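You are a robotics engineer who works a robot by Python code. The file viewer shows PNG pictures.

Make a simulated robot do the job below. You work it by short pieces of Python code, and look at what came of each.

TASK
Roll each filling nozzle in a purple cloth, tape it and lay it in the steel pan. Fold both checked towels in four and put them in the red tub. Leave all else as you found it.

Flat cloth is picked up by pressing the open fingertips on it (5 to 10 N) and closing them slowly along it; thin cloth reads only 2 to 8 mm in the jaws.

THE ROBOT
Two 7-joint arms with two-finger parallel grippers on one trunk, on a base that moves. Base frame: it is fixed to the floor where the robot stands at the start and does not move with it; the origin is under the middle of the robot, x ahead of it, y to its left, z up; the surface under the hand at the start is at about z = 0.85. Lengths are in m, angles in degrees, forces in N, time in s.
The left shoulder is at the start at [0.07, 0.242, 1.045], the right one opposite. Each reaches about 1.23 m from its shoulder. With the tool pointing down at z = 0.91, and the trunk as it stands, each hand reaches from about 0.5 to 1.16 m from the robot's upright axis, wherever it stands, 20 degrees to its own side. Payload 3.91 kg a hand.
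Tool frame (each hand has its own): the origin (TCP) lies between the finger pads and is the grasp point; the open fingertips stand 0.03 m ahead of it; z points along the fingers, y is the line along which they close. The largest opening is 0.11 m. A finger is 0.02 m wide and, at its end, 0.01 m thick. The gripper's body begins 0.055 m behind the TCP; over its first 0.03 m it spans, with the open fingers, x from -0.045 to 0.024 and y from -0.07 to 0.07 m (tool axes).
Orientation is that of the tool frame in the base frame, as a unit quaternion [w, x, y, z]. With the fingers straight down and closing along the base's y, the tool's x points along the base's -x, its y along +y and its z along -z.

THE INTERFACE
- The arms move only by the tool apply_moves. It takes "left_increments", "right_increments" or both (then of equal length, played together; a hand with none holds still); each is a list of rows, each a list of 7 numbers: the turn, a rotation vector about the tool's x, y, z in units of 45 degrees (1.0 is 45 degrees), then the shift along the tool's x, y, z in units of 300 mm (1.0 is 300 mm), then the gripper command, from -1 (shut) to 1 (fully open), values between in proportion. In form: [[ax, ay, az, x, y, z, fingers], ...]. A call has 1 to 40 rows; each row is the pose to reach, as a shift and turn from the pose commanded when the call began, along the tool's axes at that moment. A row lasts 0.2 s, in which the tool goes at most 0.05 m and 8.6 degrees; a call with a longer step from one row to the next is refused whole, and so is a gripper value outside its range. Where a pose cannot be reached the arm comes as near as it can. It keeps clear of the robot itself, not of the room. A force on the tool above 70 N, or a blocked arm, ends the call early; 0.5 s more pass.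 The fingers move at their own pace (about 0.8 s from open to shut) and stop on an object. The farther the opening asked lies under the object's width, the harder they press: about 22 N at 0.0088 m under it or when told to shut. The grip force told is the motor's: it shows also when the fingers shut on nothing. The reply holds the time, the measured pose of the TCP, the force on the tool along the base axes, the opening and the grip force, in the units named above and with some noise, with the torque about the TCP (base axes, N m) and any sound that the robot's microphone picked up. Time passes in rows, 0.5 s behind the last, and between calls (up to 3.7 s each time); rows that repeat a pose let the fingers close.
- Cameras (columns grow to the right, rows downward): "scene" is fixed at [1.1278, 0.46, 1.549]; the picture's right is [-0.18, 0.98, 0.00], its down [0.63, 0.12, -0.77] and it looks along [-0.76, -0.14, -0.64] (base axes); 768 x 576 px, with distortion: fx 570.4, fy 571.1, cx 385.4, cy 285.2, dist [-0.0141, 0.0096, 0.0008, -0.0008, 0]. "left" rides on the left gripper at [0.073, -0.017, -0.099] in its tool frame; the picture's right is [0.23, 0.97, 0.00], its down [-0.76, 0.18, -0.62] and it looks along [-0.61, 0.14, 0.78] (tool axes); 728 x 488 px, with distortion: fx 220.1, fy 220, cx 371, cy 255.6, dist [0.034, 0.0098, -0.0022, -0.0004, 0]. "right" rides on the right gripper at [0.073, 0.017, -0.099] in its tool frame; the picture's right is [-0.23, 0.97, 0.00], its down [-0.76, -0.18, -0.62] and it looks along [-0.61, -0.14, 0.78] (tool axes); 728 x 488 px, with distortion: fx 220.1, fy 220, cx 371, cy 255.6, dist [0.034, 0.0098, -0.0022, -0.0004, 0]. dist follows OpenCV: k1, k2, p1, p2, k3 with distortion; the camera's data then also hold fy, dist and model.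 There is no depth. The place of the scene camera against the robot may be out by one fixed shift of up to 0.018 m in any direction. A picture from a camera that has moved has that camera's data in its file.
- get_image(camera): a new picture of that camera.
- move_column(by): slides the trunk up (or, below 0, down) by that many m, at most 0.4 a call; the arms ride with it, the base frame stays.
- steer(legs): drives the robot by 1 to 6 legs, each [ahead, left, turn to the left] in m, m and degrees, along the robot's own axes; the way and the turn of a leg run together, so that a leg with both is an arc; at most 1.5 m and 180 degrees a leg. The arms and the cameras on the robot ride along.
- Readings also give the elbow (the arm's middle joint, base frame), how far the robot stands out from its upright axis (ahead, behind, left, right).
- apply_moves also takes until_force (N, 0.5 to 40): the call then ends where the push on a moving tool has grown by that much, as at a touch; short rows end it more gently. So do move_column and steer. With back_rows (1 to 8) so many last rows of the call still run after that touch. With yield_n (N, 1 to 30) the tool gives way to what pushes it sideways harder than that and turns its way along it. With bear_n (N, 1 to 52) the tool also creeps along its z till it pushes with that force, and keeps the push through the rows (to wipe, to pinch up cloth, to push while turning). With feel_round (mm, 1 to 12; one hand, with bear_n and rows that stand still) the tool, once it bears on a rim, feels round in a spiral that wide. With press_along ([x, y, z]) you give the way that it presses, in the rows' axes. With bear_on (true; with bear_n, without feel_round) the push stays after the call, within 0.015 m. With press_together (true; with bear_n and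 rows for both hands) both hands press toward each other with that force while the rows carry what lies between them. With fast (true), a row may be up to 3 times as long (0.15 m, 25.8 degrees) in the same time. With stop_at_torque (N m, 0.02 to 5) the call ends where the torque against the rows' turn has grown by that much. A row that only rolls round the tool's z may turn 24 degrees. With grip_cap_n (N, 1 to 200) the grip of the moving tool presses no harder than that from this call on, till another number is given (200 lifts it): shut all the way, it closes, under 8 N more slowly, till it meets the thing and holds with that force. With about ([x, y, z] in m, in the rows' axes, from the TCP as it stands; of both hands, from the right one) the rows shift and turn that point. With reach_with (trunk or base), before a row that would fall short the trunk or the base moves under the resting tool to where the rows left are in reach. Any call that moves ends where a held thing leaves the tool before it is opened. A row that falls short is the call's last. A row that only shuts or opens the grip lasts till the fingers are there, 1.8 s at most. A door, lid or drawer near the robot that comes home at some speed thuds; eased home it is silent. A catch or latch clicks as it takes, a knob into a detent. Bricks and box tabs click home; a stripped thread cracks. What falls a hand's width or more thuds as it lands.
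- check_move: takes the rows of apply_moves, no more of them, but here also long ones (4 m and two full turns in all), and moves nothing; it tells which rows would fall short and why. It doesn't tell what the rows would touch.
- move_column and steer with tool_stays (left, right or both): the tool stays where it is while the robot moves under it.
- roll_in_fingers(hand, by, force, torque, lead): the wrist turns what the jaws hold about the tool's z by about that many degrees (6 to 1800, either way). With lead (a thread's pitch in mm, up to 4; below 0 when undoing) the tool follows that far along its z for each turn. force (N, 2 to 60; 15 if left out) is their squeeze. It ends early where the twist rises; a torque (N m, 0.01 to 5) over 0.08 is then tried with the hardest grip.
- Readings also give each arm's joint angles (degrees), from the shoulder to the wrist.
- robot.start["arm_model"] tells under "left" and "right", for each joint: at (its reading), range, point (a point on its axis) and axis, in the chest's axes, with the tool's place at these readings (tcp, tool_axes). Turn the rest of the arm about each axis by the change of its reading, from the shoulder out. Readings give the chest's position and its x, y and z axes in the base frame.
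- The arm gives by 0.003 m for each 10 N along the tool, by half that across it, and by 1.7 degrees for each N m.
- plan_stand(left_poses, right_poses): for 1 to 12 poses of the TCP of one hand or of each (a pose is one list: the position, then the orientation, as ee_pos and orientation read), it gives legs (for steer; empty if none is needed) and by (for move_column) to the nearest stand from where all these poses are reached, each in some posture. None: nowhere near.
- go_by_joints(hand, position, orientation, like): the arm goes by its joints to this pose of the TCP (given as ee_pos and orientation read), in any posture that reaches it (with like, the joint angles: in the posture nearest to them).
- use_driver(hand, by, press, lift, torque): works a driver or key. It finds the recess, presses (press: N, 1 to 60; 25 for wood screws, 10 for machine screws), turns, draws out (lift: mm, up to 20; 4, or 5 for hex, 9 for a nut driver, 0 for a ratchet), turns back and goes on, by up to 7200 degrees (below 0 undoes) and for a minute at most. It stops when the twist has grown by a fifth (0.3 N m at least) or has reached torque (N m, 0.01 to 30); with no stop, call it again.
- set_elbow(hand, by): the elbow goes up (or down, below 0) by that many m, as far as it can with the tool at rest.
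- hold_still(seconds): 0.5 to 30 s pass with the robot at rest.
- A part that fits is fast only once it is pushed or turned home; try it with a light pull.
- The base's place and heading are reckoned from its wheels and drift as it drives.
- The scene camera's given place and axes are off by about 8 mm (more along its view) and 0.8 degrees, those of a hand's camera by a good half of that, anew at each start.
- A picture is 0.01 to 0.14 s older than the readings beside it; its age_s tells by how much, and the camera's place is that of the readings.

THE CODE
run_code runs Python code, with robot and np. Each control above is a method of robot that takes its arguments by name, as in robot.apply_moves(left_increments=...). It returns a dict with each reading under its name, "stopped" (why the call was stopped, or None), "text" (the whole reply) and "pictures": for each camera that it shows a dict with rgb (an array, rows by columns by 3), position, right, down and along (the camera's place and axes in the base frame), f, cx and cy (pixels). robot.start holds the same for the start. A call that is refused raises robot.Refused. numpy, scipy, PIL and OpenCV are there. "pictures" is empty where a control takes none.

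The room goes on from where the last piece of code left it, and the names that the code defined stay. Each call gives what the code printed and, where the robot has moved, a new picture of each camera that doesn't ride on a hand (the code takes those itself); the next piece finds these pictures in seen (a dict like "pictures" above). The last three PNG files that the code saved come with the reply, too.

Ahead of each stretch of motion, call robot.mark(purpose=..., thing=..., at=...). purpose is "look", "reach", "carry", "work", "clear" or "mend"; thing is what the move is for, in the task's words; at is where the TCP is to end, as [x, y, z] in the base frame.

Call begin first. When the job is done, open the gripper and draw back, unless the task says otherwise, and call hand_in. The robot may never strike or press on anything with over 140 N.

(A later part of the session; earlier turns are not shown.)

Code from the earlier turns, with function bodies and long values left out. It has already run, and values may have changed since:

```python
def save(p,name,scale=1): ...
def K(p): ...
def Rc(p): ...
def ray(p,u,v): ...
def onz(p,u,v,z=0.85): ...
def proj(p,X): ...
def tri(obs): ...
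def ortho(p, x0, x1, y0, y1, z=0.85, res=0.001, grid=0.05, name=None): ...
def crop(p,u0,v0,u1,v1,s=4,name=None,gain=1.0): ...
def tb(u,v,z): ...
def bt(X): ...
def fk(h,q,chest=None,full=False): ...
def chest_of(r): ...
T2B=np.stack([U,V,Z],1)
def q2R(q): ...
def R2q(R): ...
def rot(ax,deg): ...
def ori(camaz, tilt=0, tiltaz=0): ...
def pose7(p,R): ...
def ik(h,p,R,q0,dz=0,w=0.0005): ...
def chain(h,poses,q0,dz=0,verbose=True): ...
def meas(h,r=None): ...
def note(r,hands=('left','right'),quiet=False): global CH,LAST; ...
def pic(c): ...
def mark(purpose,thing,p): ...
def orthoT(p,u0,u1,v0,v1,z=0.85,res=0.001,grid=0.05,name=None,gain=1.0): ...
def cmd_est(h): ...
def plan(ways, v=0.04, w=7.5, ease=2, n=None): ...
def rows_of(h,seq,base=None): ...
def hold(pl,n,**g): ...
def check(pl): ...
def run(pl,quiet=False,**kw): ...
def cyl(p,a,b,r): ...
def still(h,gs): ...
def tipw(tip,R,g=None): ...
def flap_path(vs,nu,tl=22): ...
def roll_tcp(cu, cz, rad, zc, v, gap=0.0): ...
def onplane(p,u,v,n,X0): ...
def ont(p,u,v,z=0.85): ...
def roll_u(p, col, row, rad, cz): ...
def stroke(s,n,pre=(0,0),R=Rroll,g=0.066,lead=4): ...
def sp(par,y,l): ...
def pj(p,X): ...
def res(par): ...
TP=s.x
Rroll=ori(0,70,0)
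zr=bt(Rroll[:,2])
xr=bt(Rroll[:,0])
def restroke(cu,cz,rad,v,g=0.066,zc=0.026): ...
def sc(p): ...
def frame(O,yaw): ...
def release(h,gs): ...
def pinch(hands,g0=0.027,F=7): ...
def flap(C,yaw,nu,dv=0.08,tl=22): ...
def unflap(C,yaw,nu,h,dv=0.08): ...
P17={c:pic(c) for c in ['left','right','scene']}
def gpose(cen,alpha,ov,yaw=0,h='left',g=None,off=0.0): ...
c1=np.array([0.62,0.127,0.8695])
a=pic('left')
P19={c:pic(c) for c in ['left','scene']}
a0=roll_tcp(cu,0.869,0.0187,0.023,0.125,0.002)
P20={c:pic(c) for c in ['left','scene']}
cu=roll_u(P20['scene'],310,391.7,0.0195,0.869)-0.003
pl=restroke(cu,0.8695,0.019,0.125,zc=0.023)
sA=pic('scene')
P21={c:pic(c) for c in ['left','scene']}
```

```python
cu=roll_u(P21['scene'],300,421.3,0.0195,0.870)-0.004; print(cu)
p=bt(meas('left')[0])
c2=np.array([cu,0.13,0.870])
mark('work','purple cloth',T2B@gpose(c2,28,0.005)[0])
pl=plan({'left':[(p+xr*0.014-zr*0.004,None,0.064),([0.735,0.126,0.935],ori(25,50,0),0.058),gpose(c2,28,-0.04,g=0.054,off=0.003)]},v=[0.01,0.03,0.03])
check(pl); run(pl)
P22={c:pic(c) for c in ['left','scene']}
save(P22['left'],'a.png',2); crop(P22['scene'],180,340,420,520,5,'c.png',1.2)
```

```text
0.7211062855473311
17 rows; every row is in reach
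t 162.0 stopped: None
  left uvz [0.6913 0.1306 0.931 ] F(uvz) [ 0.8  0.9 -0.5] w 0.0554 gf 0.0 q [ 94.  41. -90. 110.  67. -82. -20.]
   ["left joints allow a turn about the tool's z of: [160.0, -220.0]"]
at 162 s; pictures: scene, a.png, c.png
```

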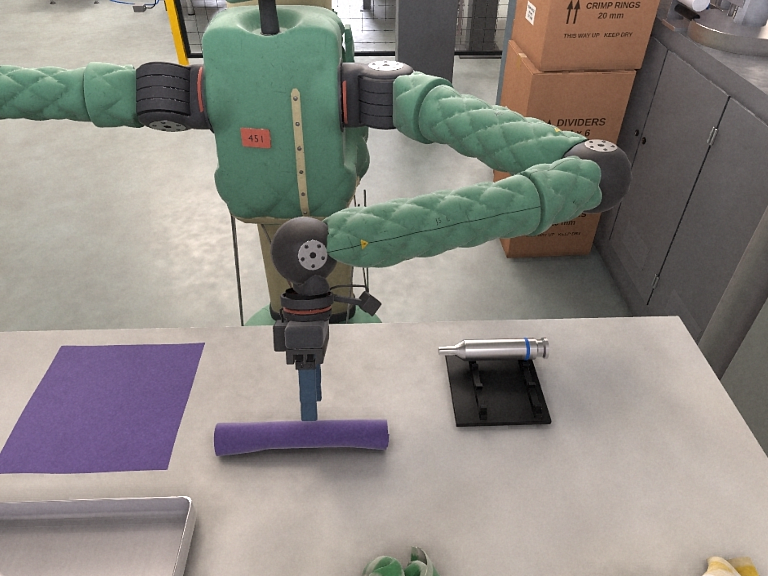

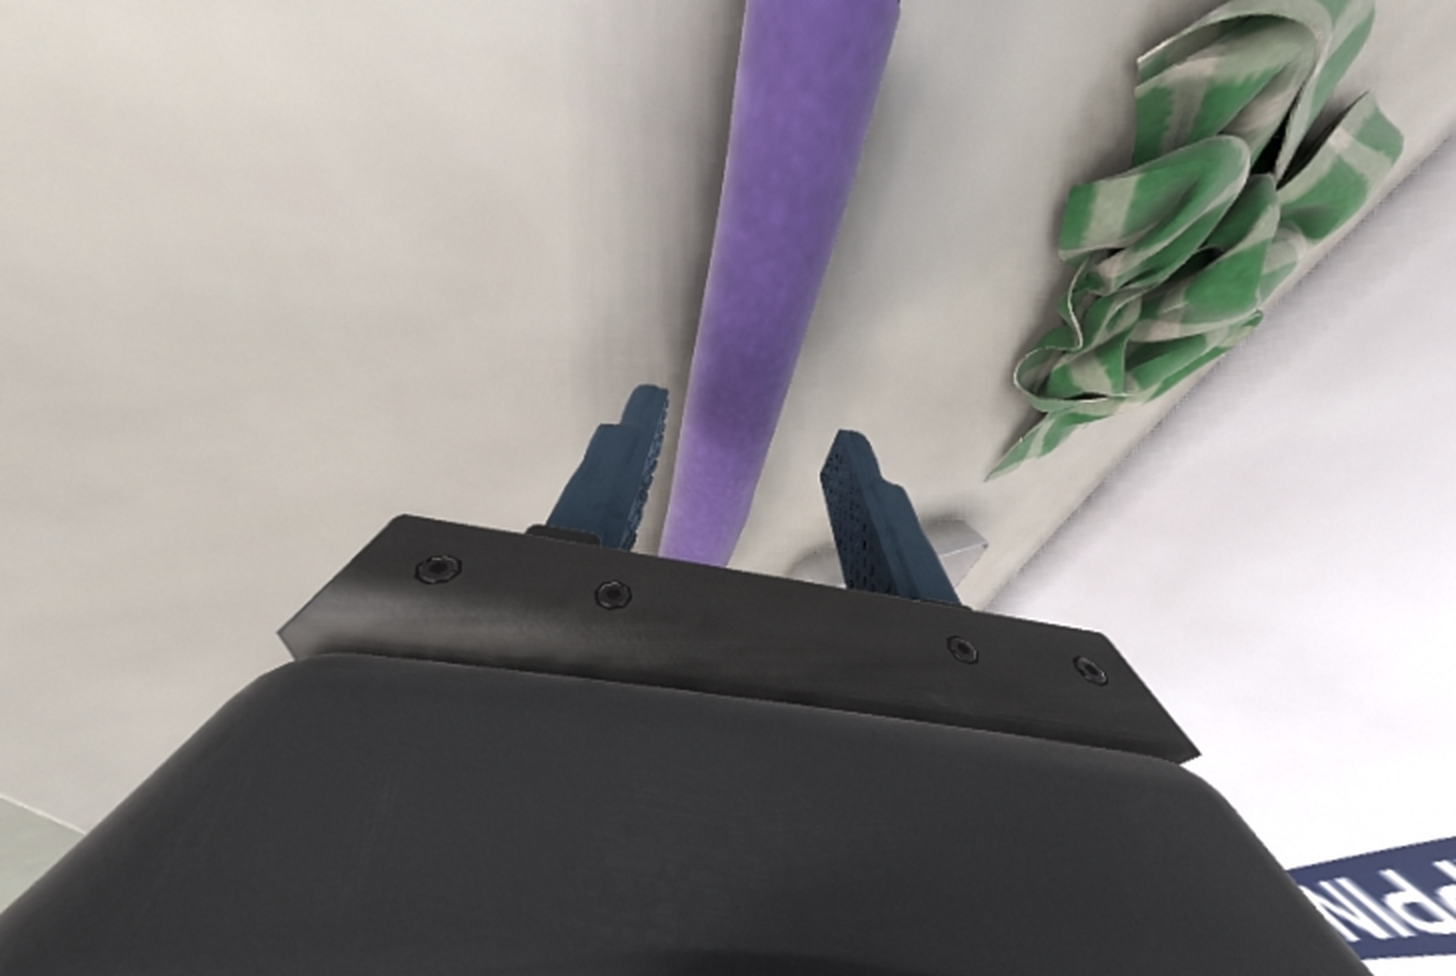

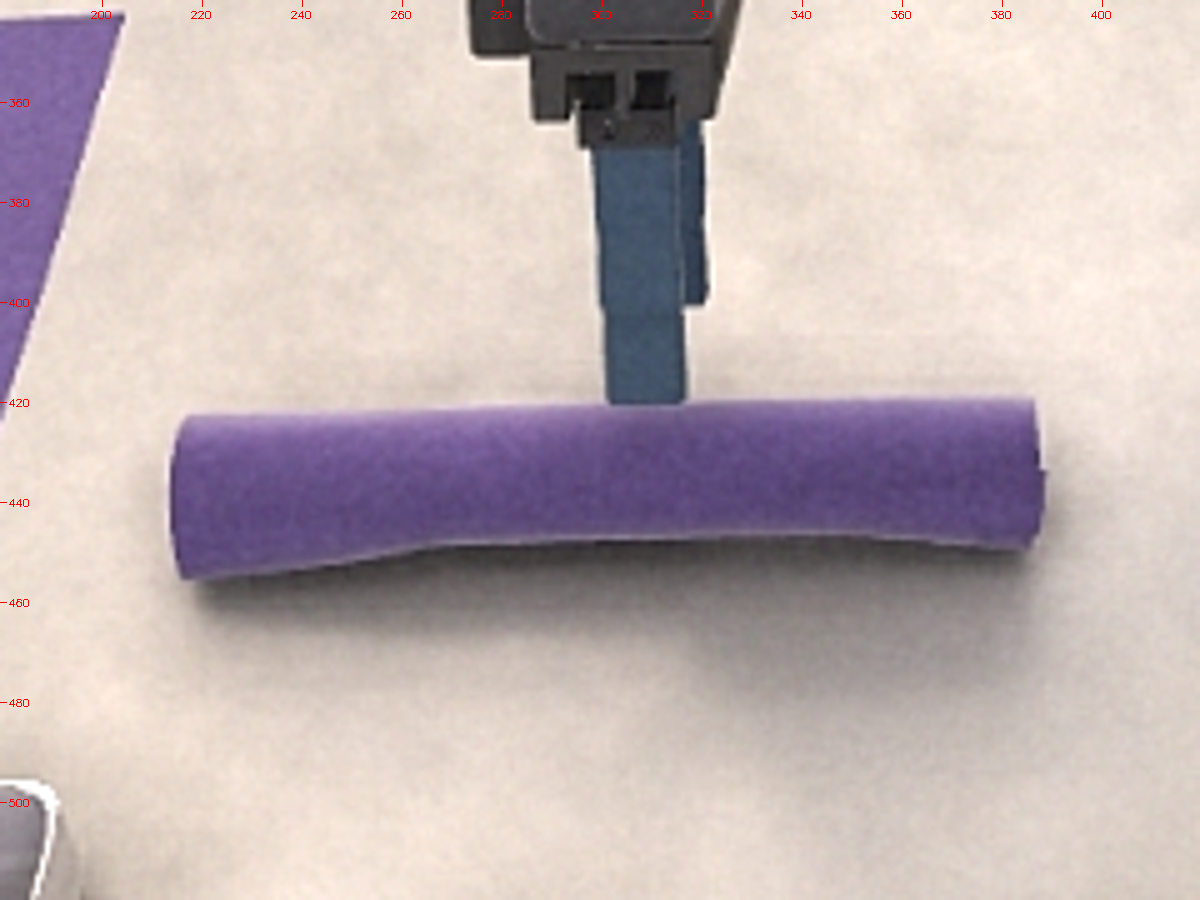

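```python
def purple(rgb):
    a=rgb.astype(float); return (a[...,2]>a[...,1]*1.25+4)&(a[...,0]>a[...,1]*1.08)
def span(p,v,z=0.870,u0=0.55,u1=0.85):
    us=np.arange(u0,u1,0.0005); uv=pj(p,np.stack([us,np.full_like(us,v),np.full_like(us,z)],1))
    H,W=p['rgb'].shape[:2]; ok=(uv[:,0]>=0)&(uv[:,0]<W-1)&(uv[:,1]>=0)&(uv[:,1]<H-1)
    m=np.zeros(len(us),bool); m[ok]=purple(p['rgb'][np.round(uv[ok,1]).astype(int),np.round(uv[ok,0]).astype(int)])
    return (round(us[m].min(),4),round(us[m].max(),4),round((us[m].min()+us[m].max())/2,4)) if m.any() else None
for v in (0.09,0.13,0.17): print(v,span(P22['left'],v),span(sc(P22['scene']),v))
cu=span(P22['left'],0.13)[2]
c2=np.array([cu,0.13,0.870]); print(c2)
if abs(cu-0.721)<0.006:
    pl=plan({'left':[gpose(c2,28,-0.015,g=0.052,off=0.003),gpose(c2,28,0.005,g=0.050,off=0.002)]},v=[0.015,0.008],ease=1)
    pl['left']+=[gpose(c2,28,0.005,g=0.042),gpose(c2,28,0.005,g=0.0)]
    run(pl)
    a=pic('left'); crop(a,230,20,580,320,3,'a.png',1.3)
```

```text
0.09 (np.float64(0.701), np.float64(0.741), np.float64(0.721)) (np.float64(0.7025), np.float64(0.7425), np.float64(0.7225))
0.13 (np.float64(0.701), np.float64(0.7415), np.float64(0.7212)) (np.float64(0.702), np.float64(0.742), np.float64(0.722))
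0.17 (np.float64(0.7005), np.float64(0.742), np.float64(0.7212)) (np.float64(0.7015), np.float64(0.743), np.float64(0.7222))
[0.7212 0.13   0.87  ]
t 164.3 stopped: None
  left uvz [0.7094 0.1302 0.8924] F(uvz) [0.8 0.4 1. ] w 0.037 gf 21.9 q [ 92.  40. -91. 107.  65. -79. -21.]
   ["left joints allow a turn about the tool's z of: [160.0, -230.0]"]
at 164 s; pictures: scene, a.png
```

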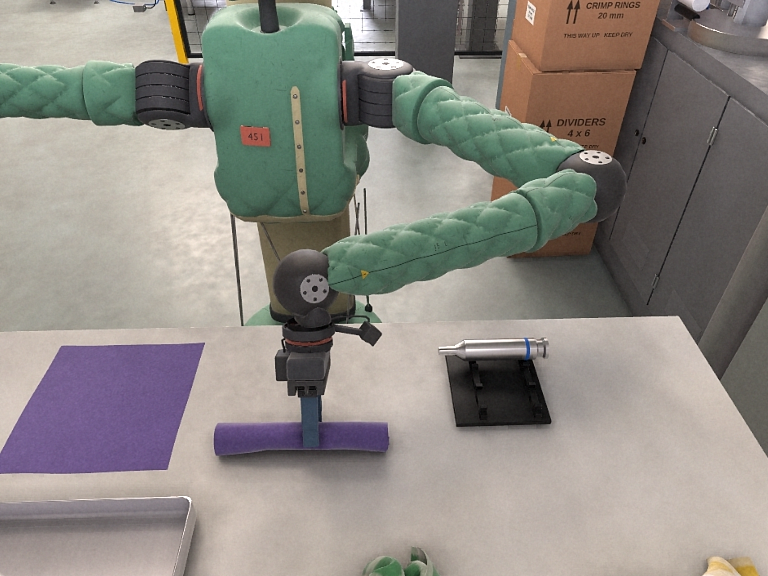

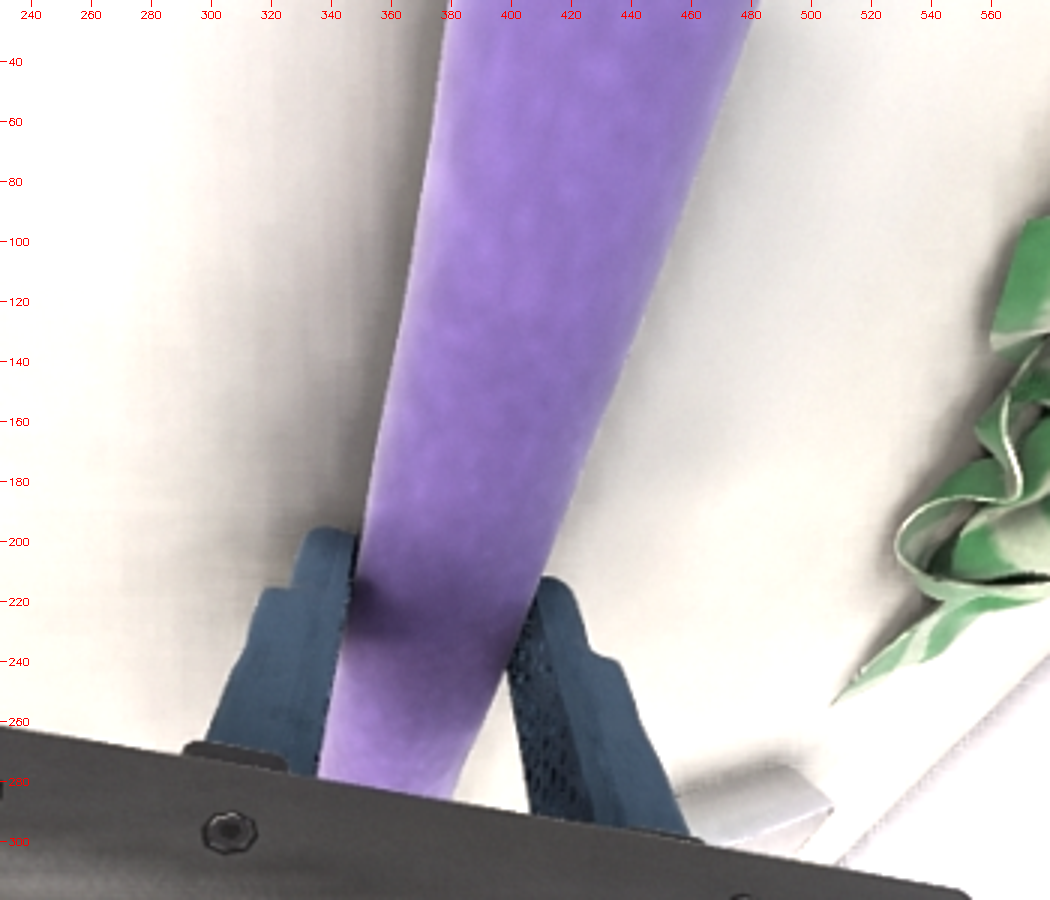

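```python
def arc(c_from,c_to,a0,a1,ov,g,lift=0.0,n=5,off=0.0,h='left'):
    out=[]
    for s in np.linspace(0,1,n+1)[1:]:
        c=np.array(c_from)*(1-s)+np.array(c_to)*s+np.array([0,0,lift*np.sin(np.pi*s)**0.5])
        a=a0+(a1-a0)*s
        out.append(gpose(c,a,ov,g=g,h=h,off=off*np.sin(np.radians(a))/np.sin(np.radians(30))))
    return out
c3=np.array([0.695,0.13,0.870])
mark('work','purple cloth',T2B@gpose(c3,-30,0.005)[0])
pl=plan({'left':arc(c2,c3,28,-30,0.005,0.0,lift=0.002)},w=7,ease=1); check(pl)
run(pl)
P23={c:pic(c) for c in ['left','scene']}
crop(P23['left'],230,20,580,320,3,'a.png',1.3); crop(P23['scene'],180,340,420,520,5,'c.png',1.2)
```

```text
10 rows; every row is in reach
t 166.9 stopped: None
  left uvz [0.7073 0.1296 0.8915] F(uvz) [-0.1 -0.4  0.6] w 0.037 gf 22.0 q [  94.   29.  -94.   78.  116. -107.  -38.]
   ["left joints allow a turn about the tool's z of: [130.0, -230.0]"]
at 167 s; pictures: scene, a.png, c.png
```

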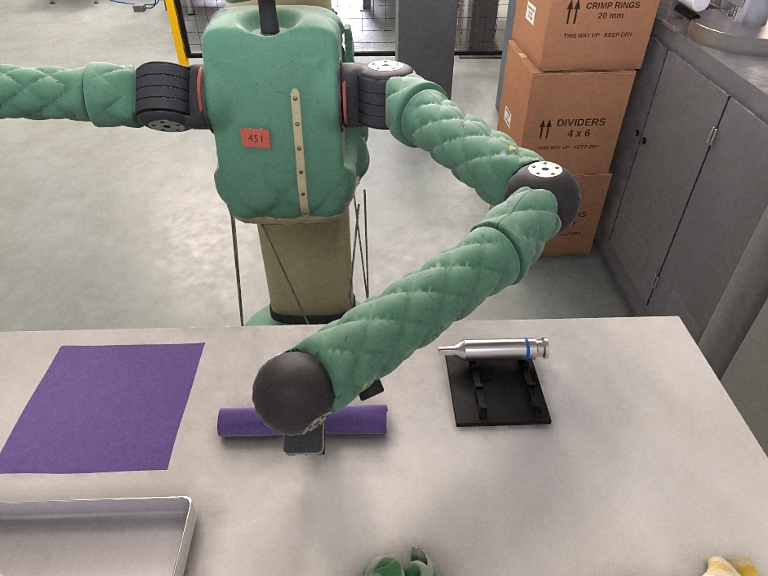

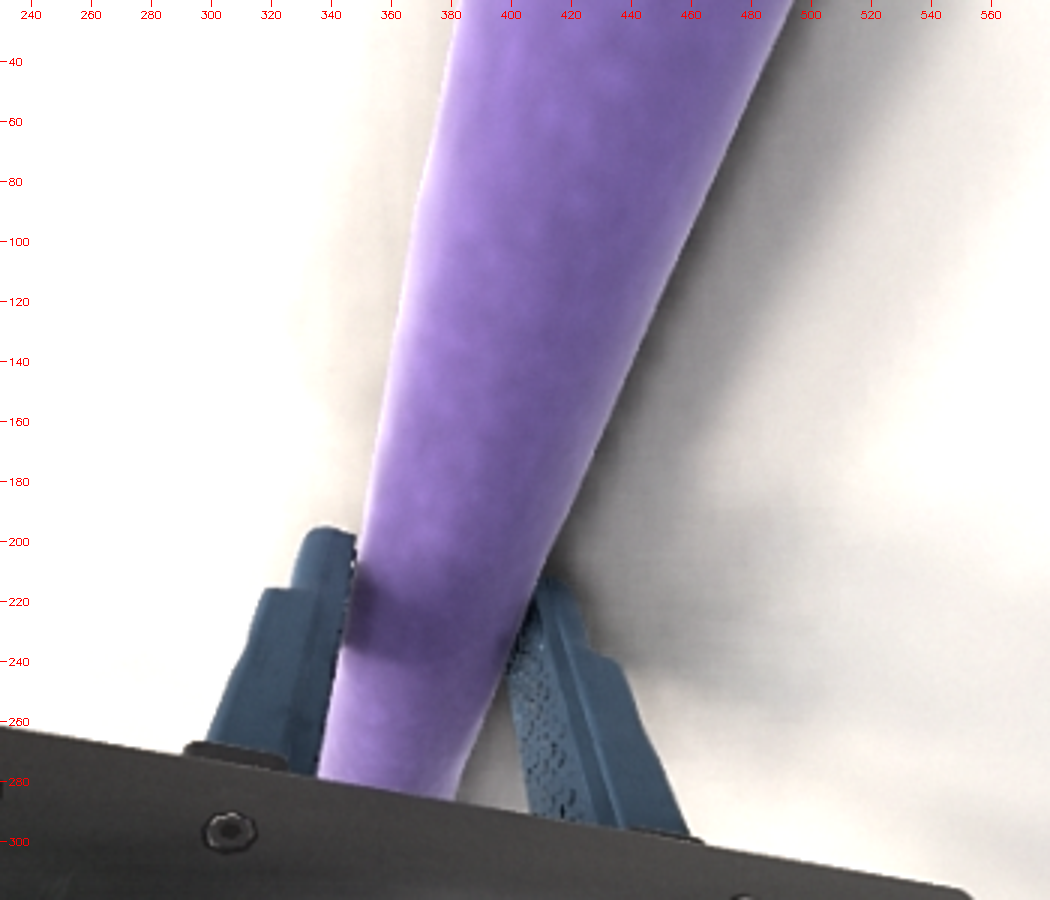

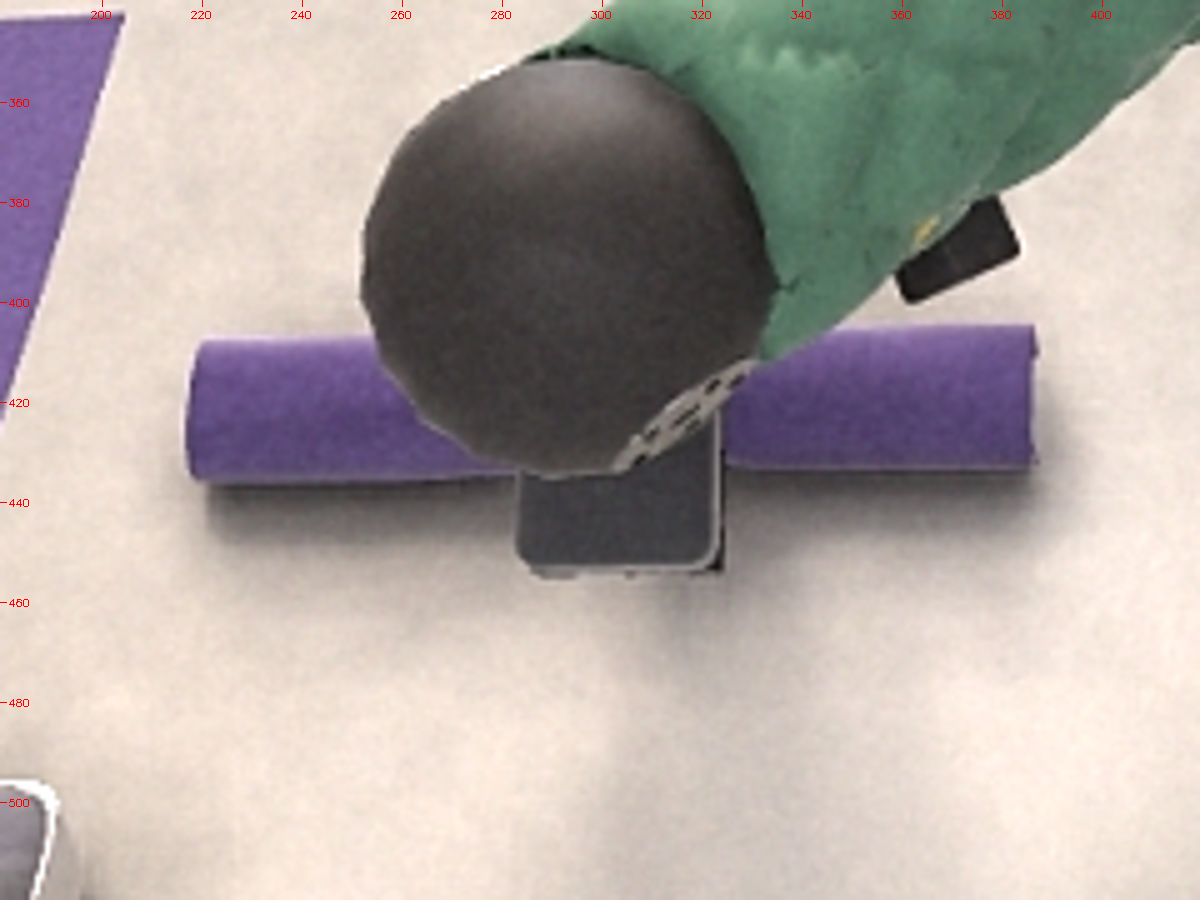

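```python
def rebite(c_from,c_to,a0=-30,a1=28,g=0.048):
    first=gpose(c_from,a0,0.004,g=g,off=-0.0025)
    run({'left':[gpose(c_from,a0,0.0045,g=0.042,off=-0.0005),first]},quiet=True)
    pl=plan({'left':arc(c_from,c_to,a0,a1,0.0045,g,off=0.0025)},w=7.5,ease=1)
    return run(pl)
rebite(c3,c3)
P24={c:pic(c) for c in ['left','scene']}
crop(P24['left'],230,0,580,320,4,'a.png',1.3); crop(P24['scene'],180,340,420,520,5,'c.png',1.2)
print(span(P24['left'],0.17),span(P24['left'],0.2),span(sc(P24['scene']),0.17))
```

```text
["left joints allow a turn about the tool's z of: [130.0, -230.0]"]
t 169.8 stopped: None
  left uvz [0.6849 0.1298 0.8938] F(uvz) [ 0.3  0.5 -0.3] w 0.0479 gf 0.6 q [ 100.   41. -100.  110.   68.  -74.  -16.]
   ["left joints allow a turn about the tool's z of: [160.0, -220.0]"]
(np.float64(0.6735), np.float64(0.7165), np.float64(0.695)) (np.float64(0.673), np.float64(0.7165), np.float64(0.6947)) (np.float64(0.676), np.float64(0.7215), np.float64(0.6987))
at 170 s; pictures: scene, a.png, c.png
```

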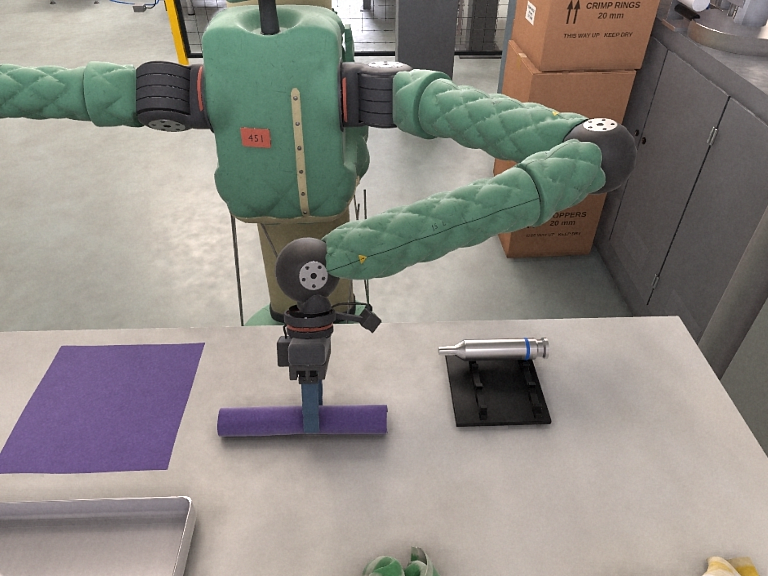

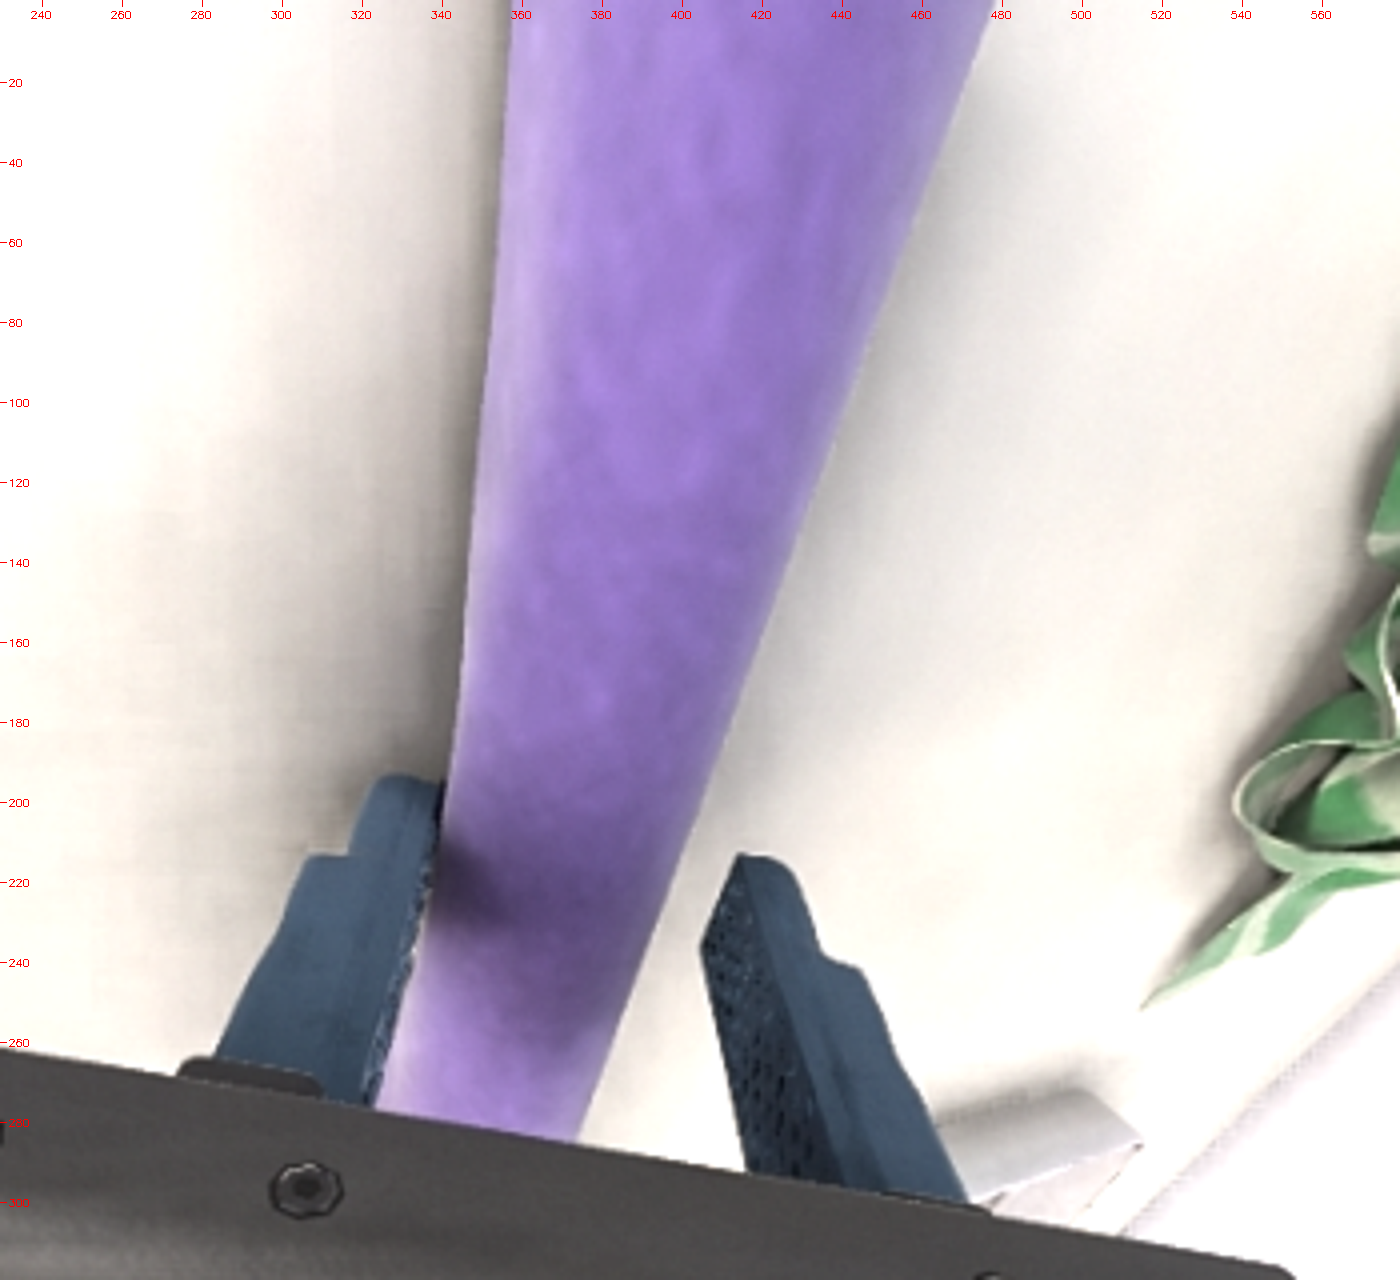

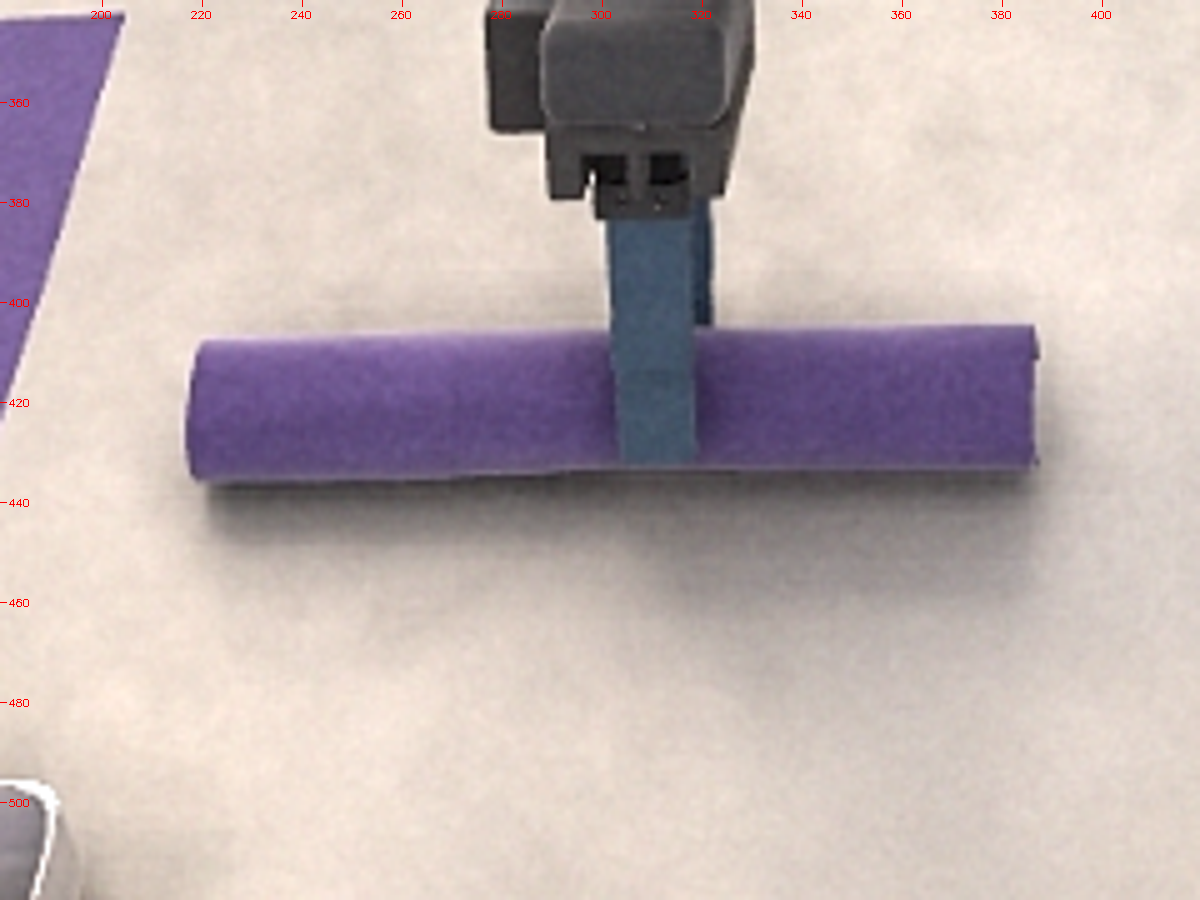

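```python
run({'left':[gpose(c3,28,0.005,g=0.042,off=0.0008),gpose(c3,28,0.005,g=0.0)]})
c4=c3+[0.005,0,0]
run(plan({'left':arc(c3,c4,28,-22,0.005,0.0,lift=0.002)},w=7,ease=1))
a=pic('left'); s_=pic('scene')
crop(a,230,0,580,320,3,'a.png',1.3); crop(s_,180,340,420,520,5,'c.png',1.2)
```

```text
t 170.5 stopped: None
  left uvz [0.6825 0.13   0.8929] F(uvz) [0.6 0.3 0.7] w 0.0367 gf 22.2 q [ 100.   41. -100.  111.   68.  -74.  -16.]
   ["left joints allow a turn about the tool's z of: [160.0, -220.0]"]
t 172.7 stopped: None
  left uvz [0.7105 0.1295 0.8943] F(uvz) [ 1.1 -0.3  5.5] w 0.0367 gf 22.4 q [  96.   30.  -97.   81.  113. -101.  -38.]
   ["left joints allow a turn about the tool's z of: [130.0, -230.0]"]
at 173 s; pictures: scene, a.png, c.png
```

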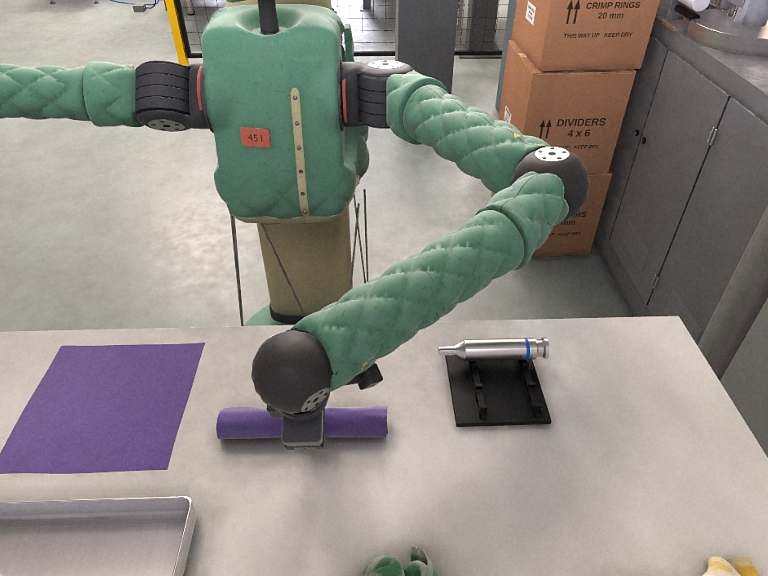

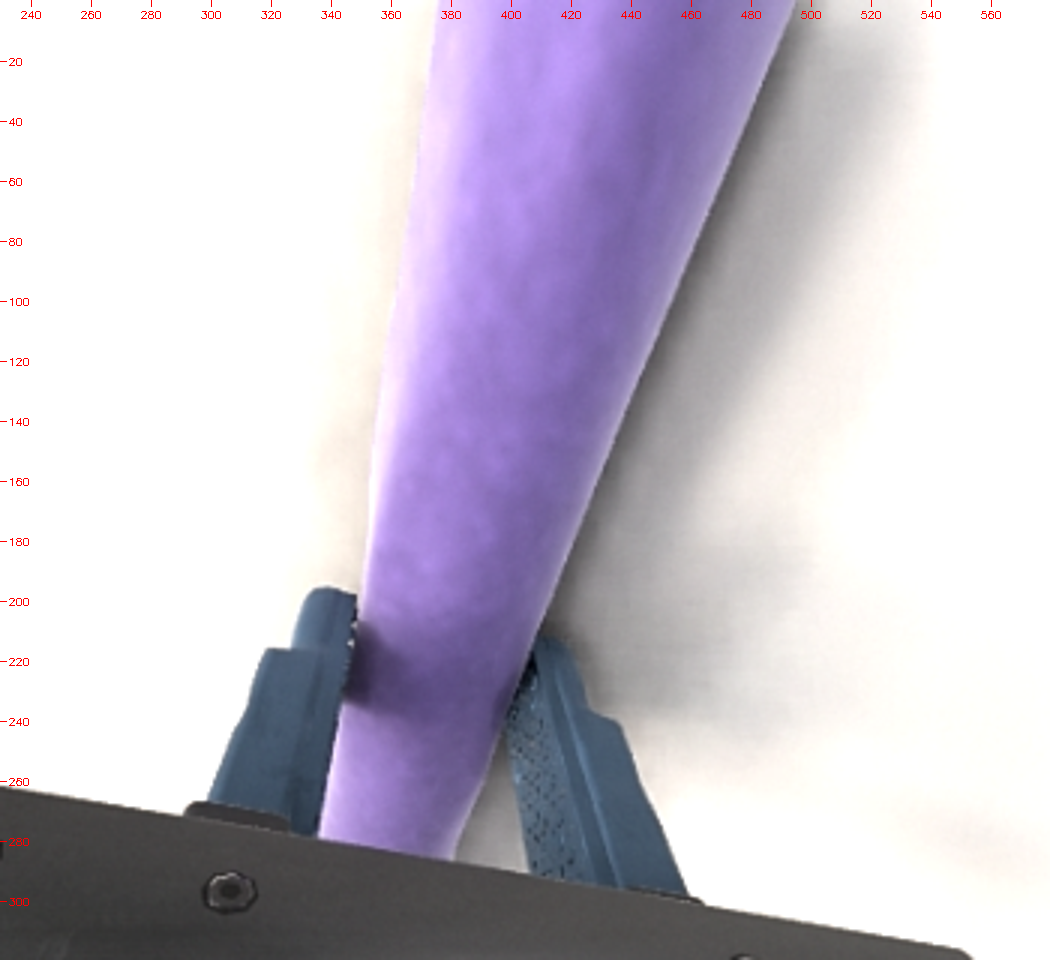

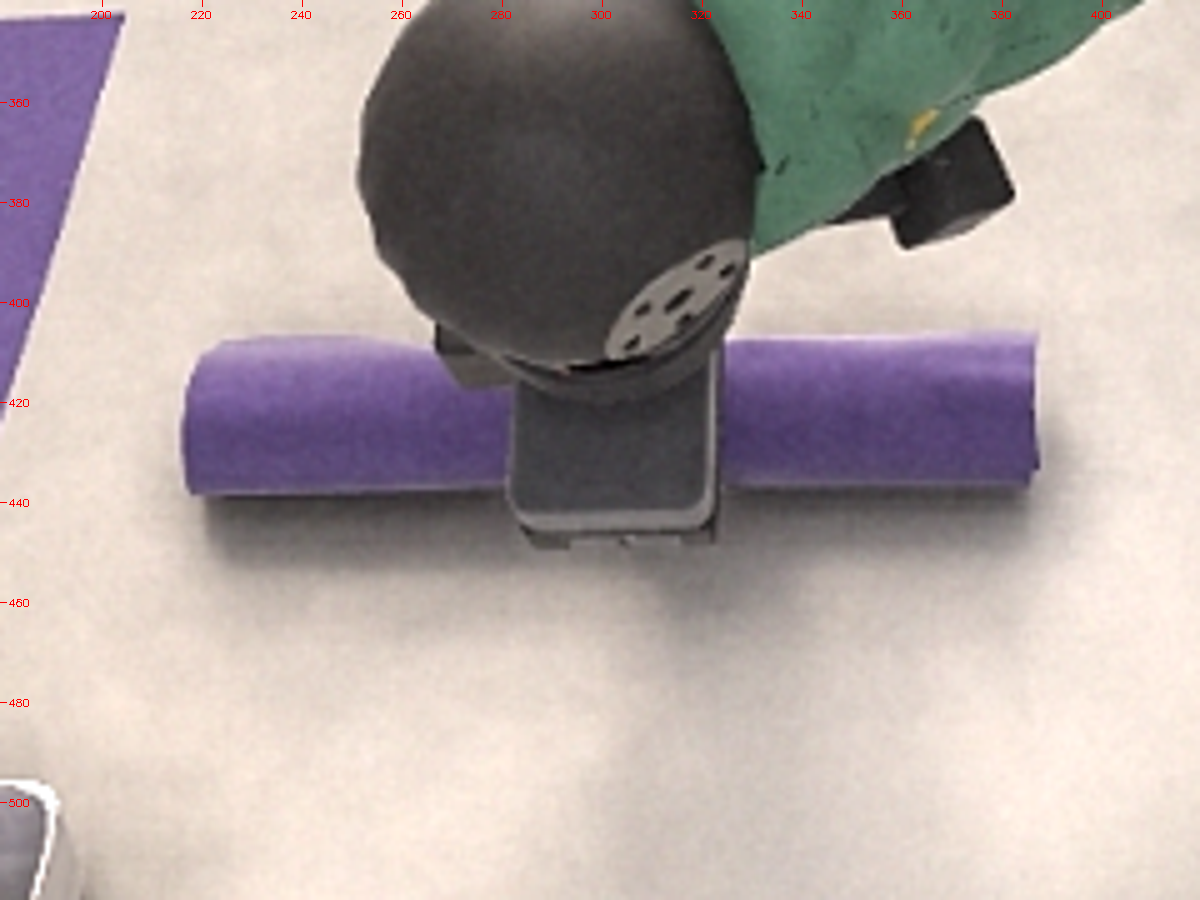

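```python
c4=np.array([0.700,0.13,0.871]); c5=np.array([0.700,0.17,0.871])
rebite(c4,c5,a0=-22,a1=28,g=0.051)
P25={c:pic(c) for c in ['left','scene']}
crop(P25['left'],230,0,580,320,4,'a.png',1.3); crop(P25['scene'],180,340,420,520,5,'c.png',1.2)
print(span(P25['left'],0.19),span(P25['left'],0.21),span(sc(P25['scene']),0.12),span(sc(P25['scene']),0.08))
```

```text
["left joints allow a turn about the tool's z of: [130.0, -230.0]"]
t 176.0 stopped: None
  left uvz [0.6902 0.1697 0.8951] F(uvz) [ 0.5  0.6 -0.2] w 0.0507 gf 0.0 q [ 100.   44. -100.  111.   69.  -73.  -19.]
   ["left joints allow a turn about the tool's z of: [160.0, -200.0]"]
(np.float64(0.684), np.float64(0.7255), np.float64(0.7047)) (np.float64(0.683), np.float64(0.7275), np.float64(0.7052)) (np.float64(0.684), np.float64(0.7285), np.float64(0.7062)) (np.float64(0.6845), np.float64(0.729), np.float64(0.7067))
at 176 s; pictures: scene, a.png, c.png
```

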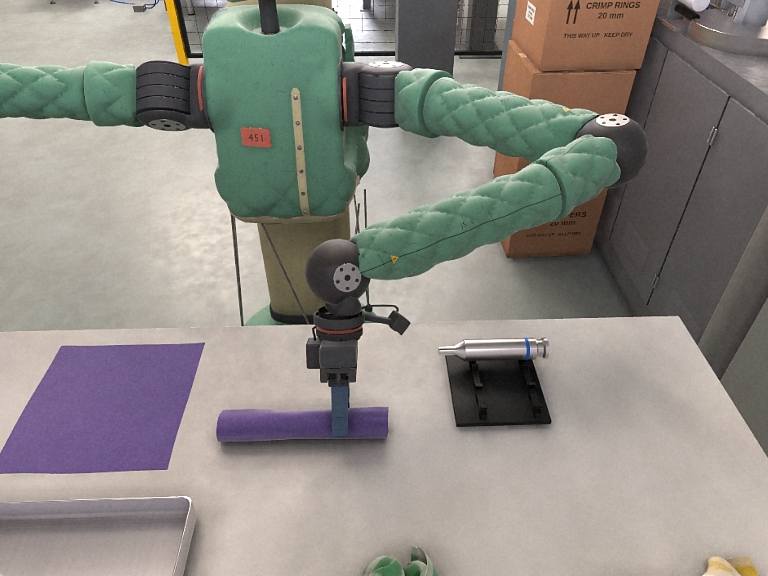

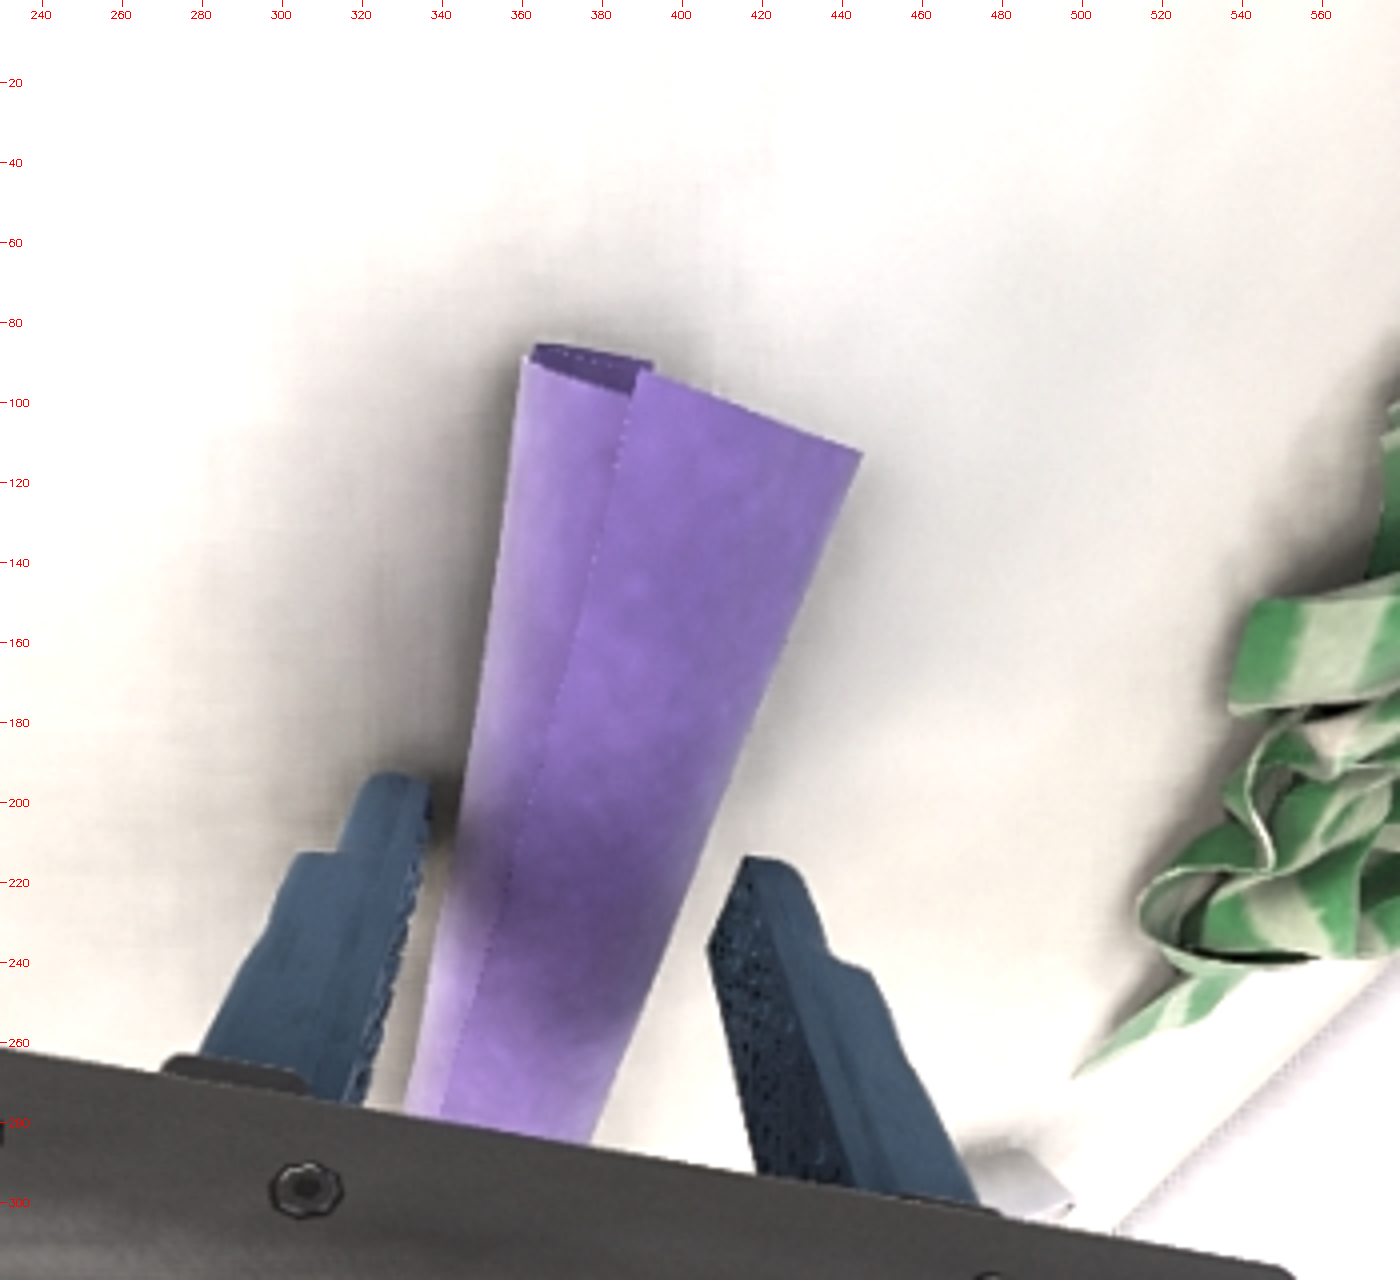

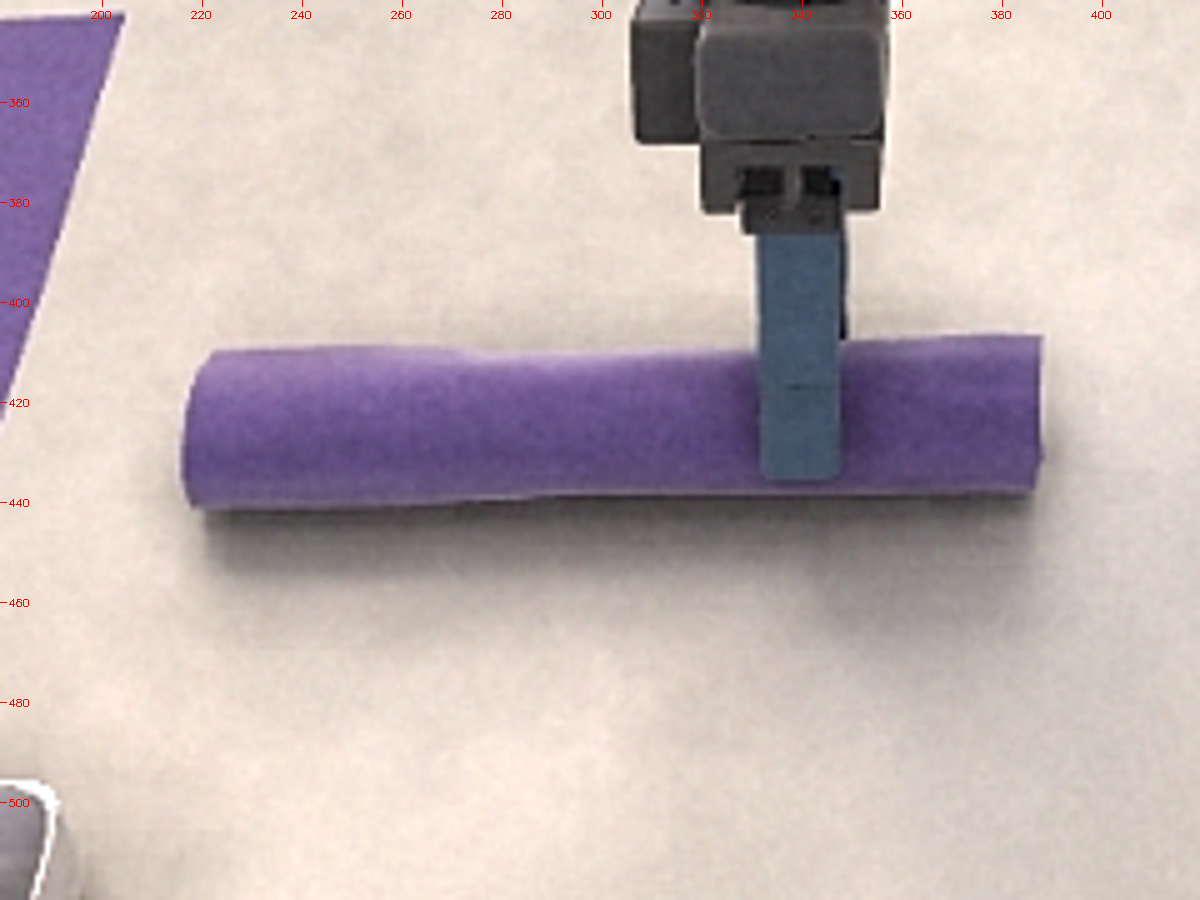

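```python
c5=np.array([0.704,0.17,0.871])
run({'left':[gpose(c5,28,0.005,g=0.044,off=0.0005),gpose(c5,28,0.005,g=0.0)]})
c6=c5+[0.011,0,0]
run(plan({'left':arc(c5,c6,28,-10,0.005,0.0,lift=0.0005,n=4)},w=7,ease=1))
R17=P17['right']
def res2(par):
    out=res(par)
    for y,l,uv in [(0,0,(375.5,166))]: out+=list(pj(R17,sp(par,y,l))[0]-uv)
    return out
print(pj(R17,[sp(TP,y,l) for y,l in [(0,0),(TP[1]-.012,TP[4]),(TP[1]+.012,TP[4]),(TP[2]-.012,TP[4]),(TP[2]+.012,TP[4])]]))
crop(R17,310,0,420,190,6,'a.png',1.4)
a=pic('left'); s_=pic('scene')
crop(a,230,0,580,320,3,'b.png',1.3); crop(s_,180,340,420,520,5,'c.png',1.2)
```

```text
t 177.1 stopped: None
  left uvz [0.6925 0.1705 0.8934] F(uvz) [0.3 0.3 1.8] w 0.0367 gf 21.6 q [ 100.   44. -101.  110.   69.  -73.  -20.]
   ["left joints allow a turn about the tool's z of: [150.0, -200.0]"]
t 178.9 stopped: None
  left uvz [0.7195 0.1697 0.8959] F(uvz) [-0.  -0.1  1.3] w 0.0364 gf 21.5 q [ 98.  35. -98.  87. 104. -93. -39.]
   ["left joints allow a turn about the tool's z of: [130.0, -230.0]"]
[[375.9829 166.8663]
 [373.1918 151.9417]
 [364.8752 115.6835]
 [354.4523  69.7973]
 [341.398   11.5315]]
at 179 s; pictures: scene, a.png, b.png, c.png
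```

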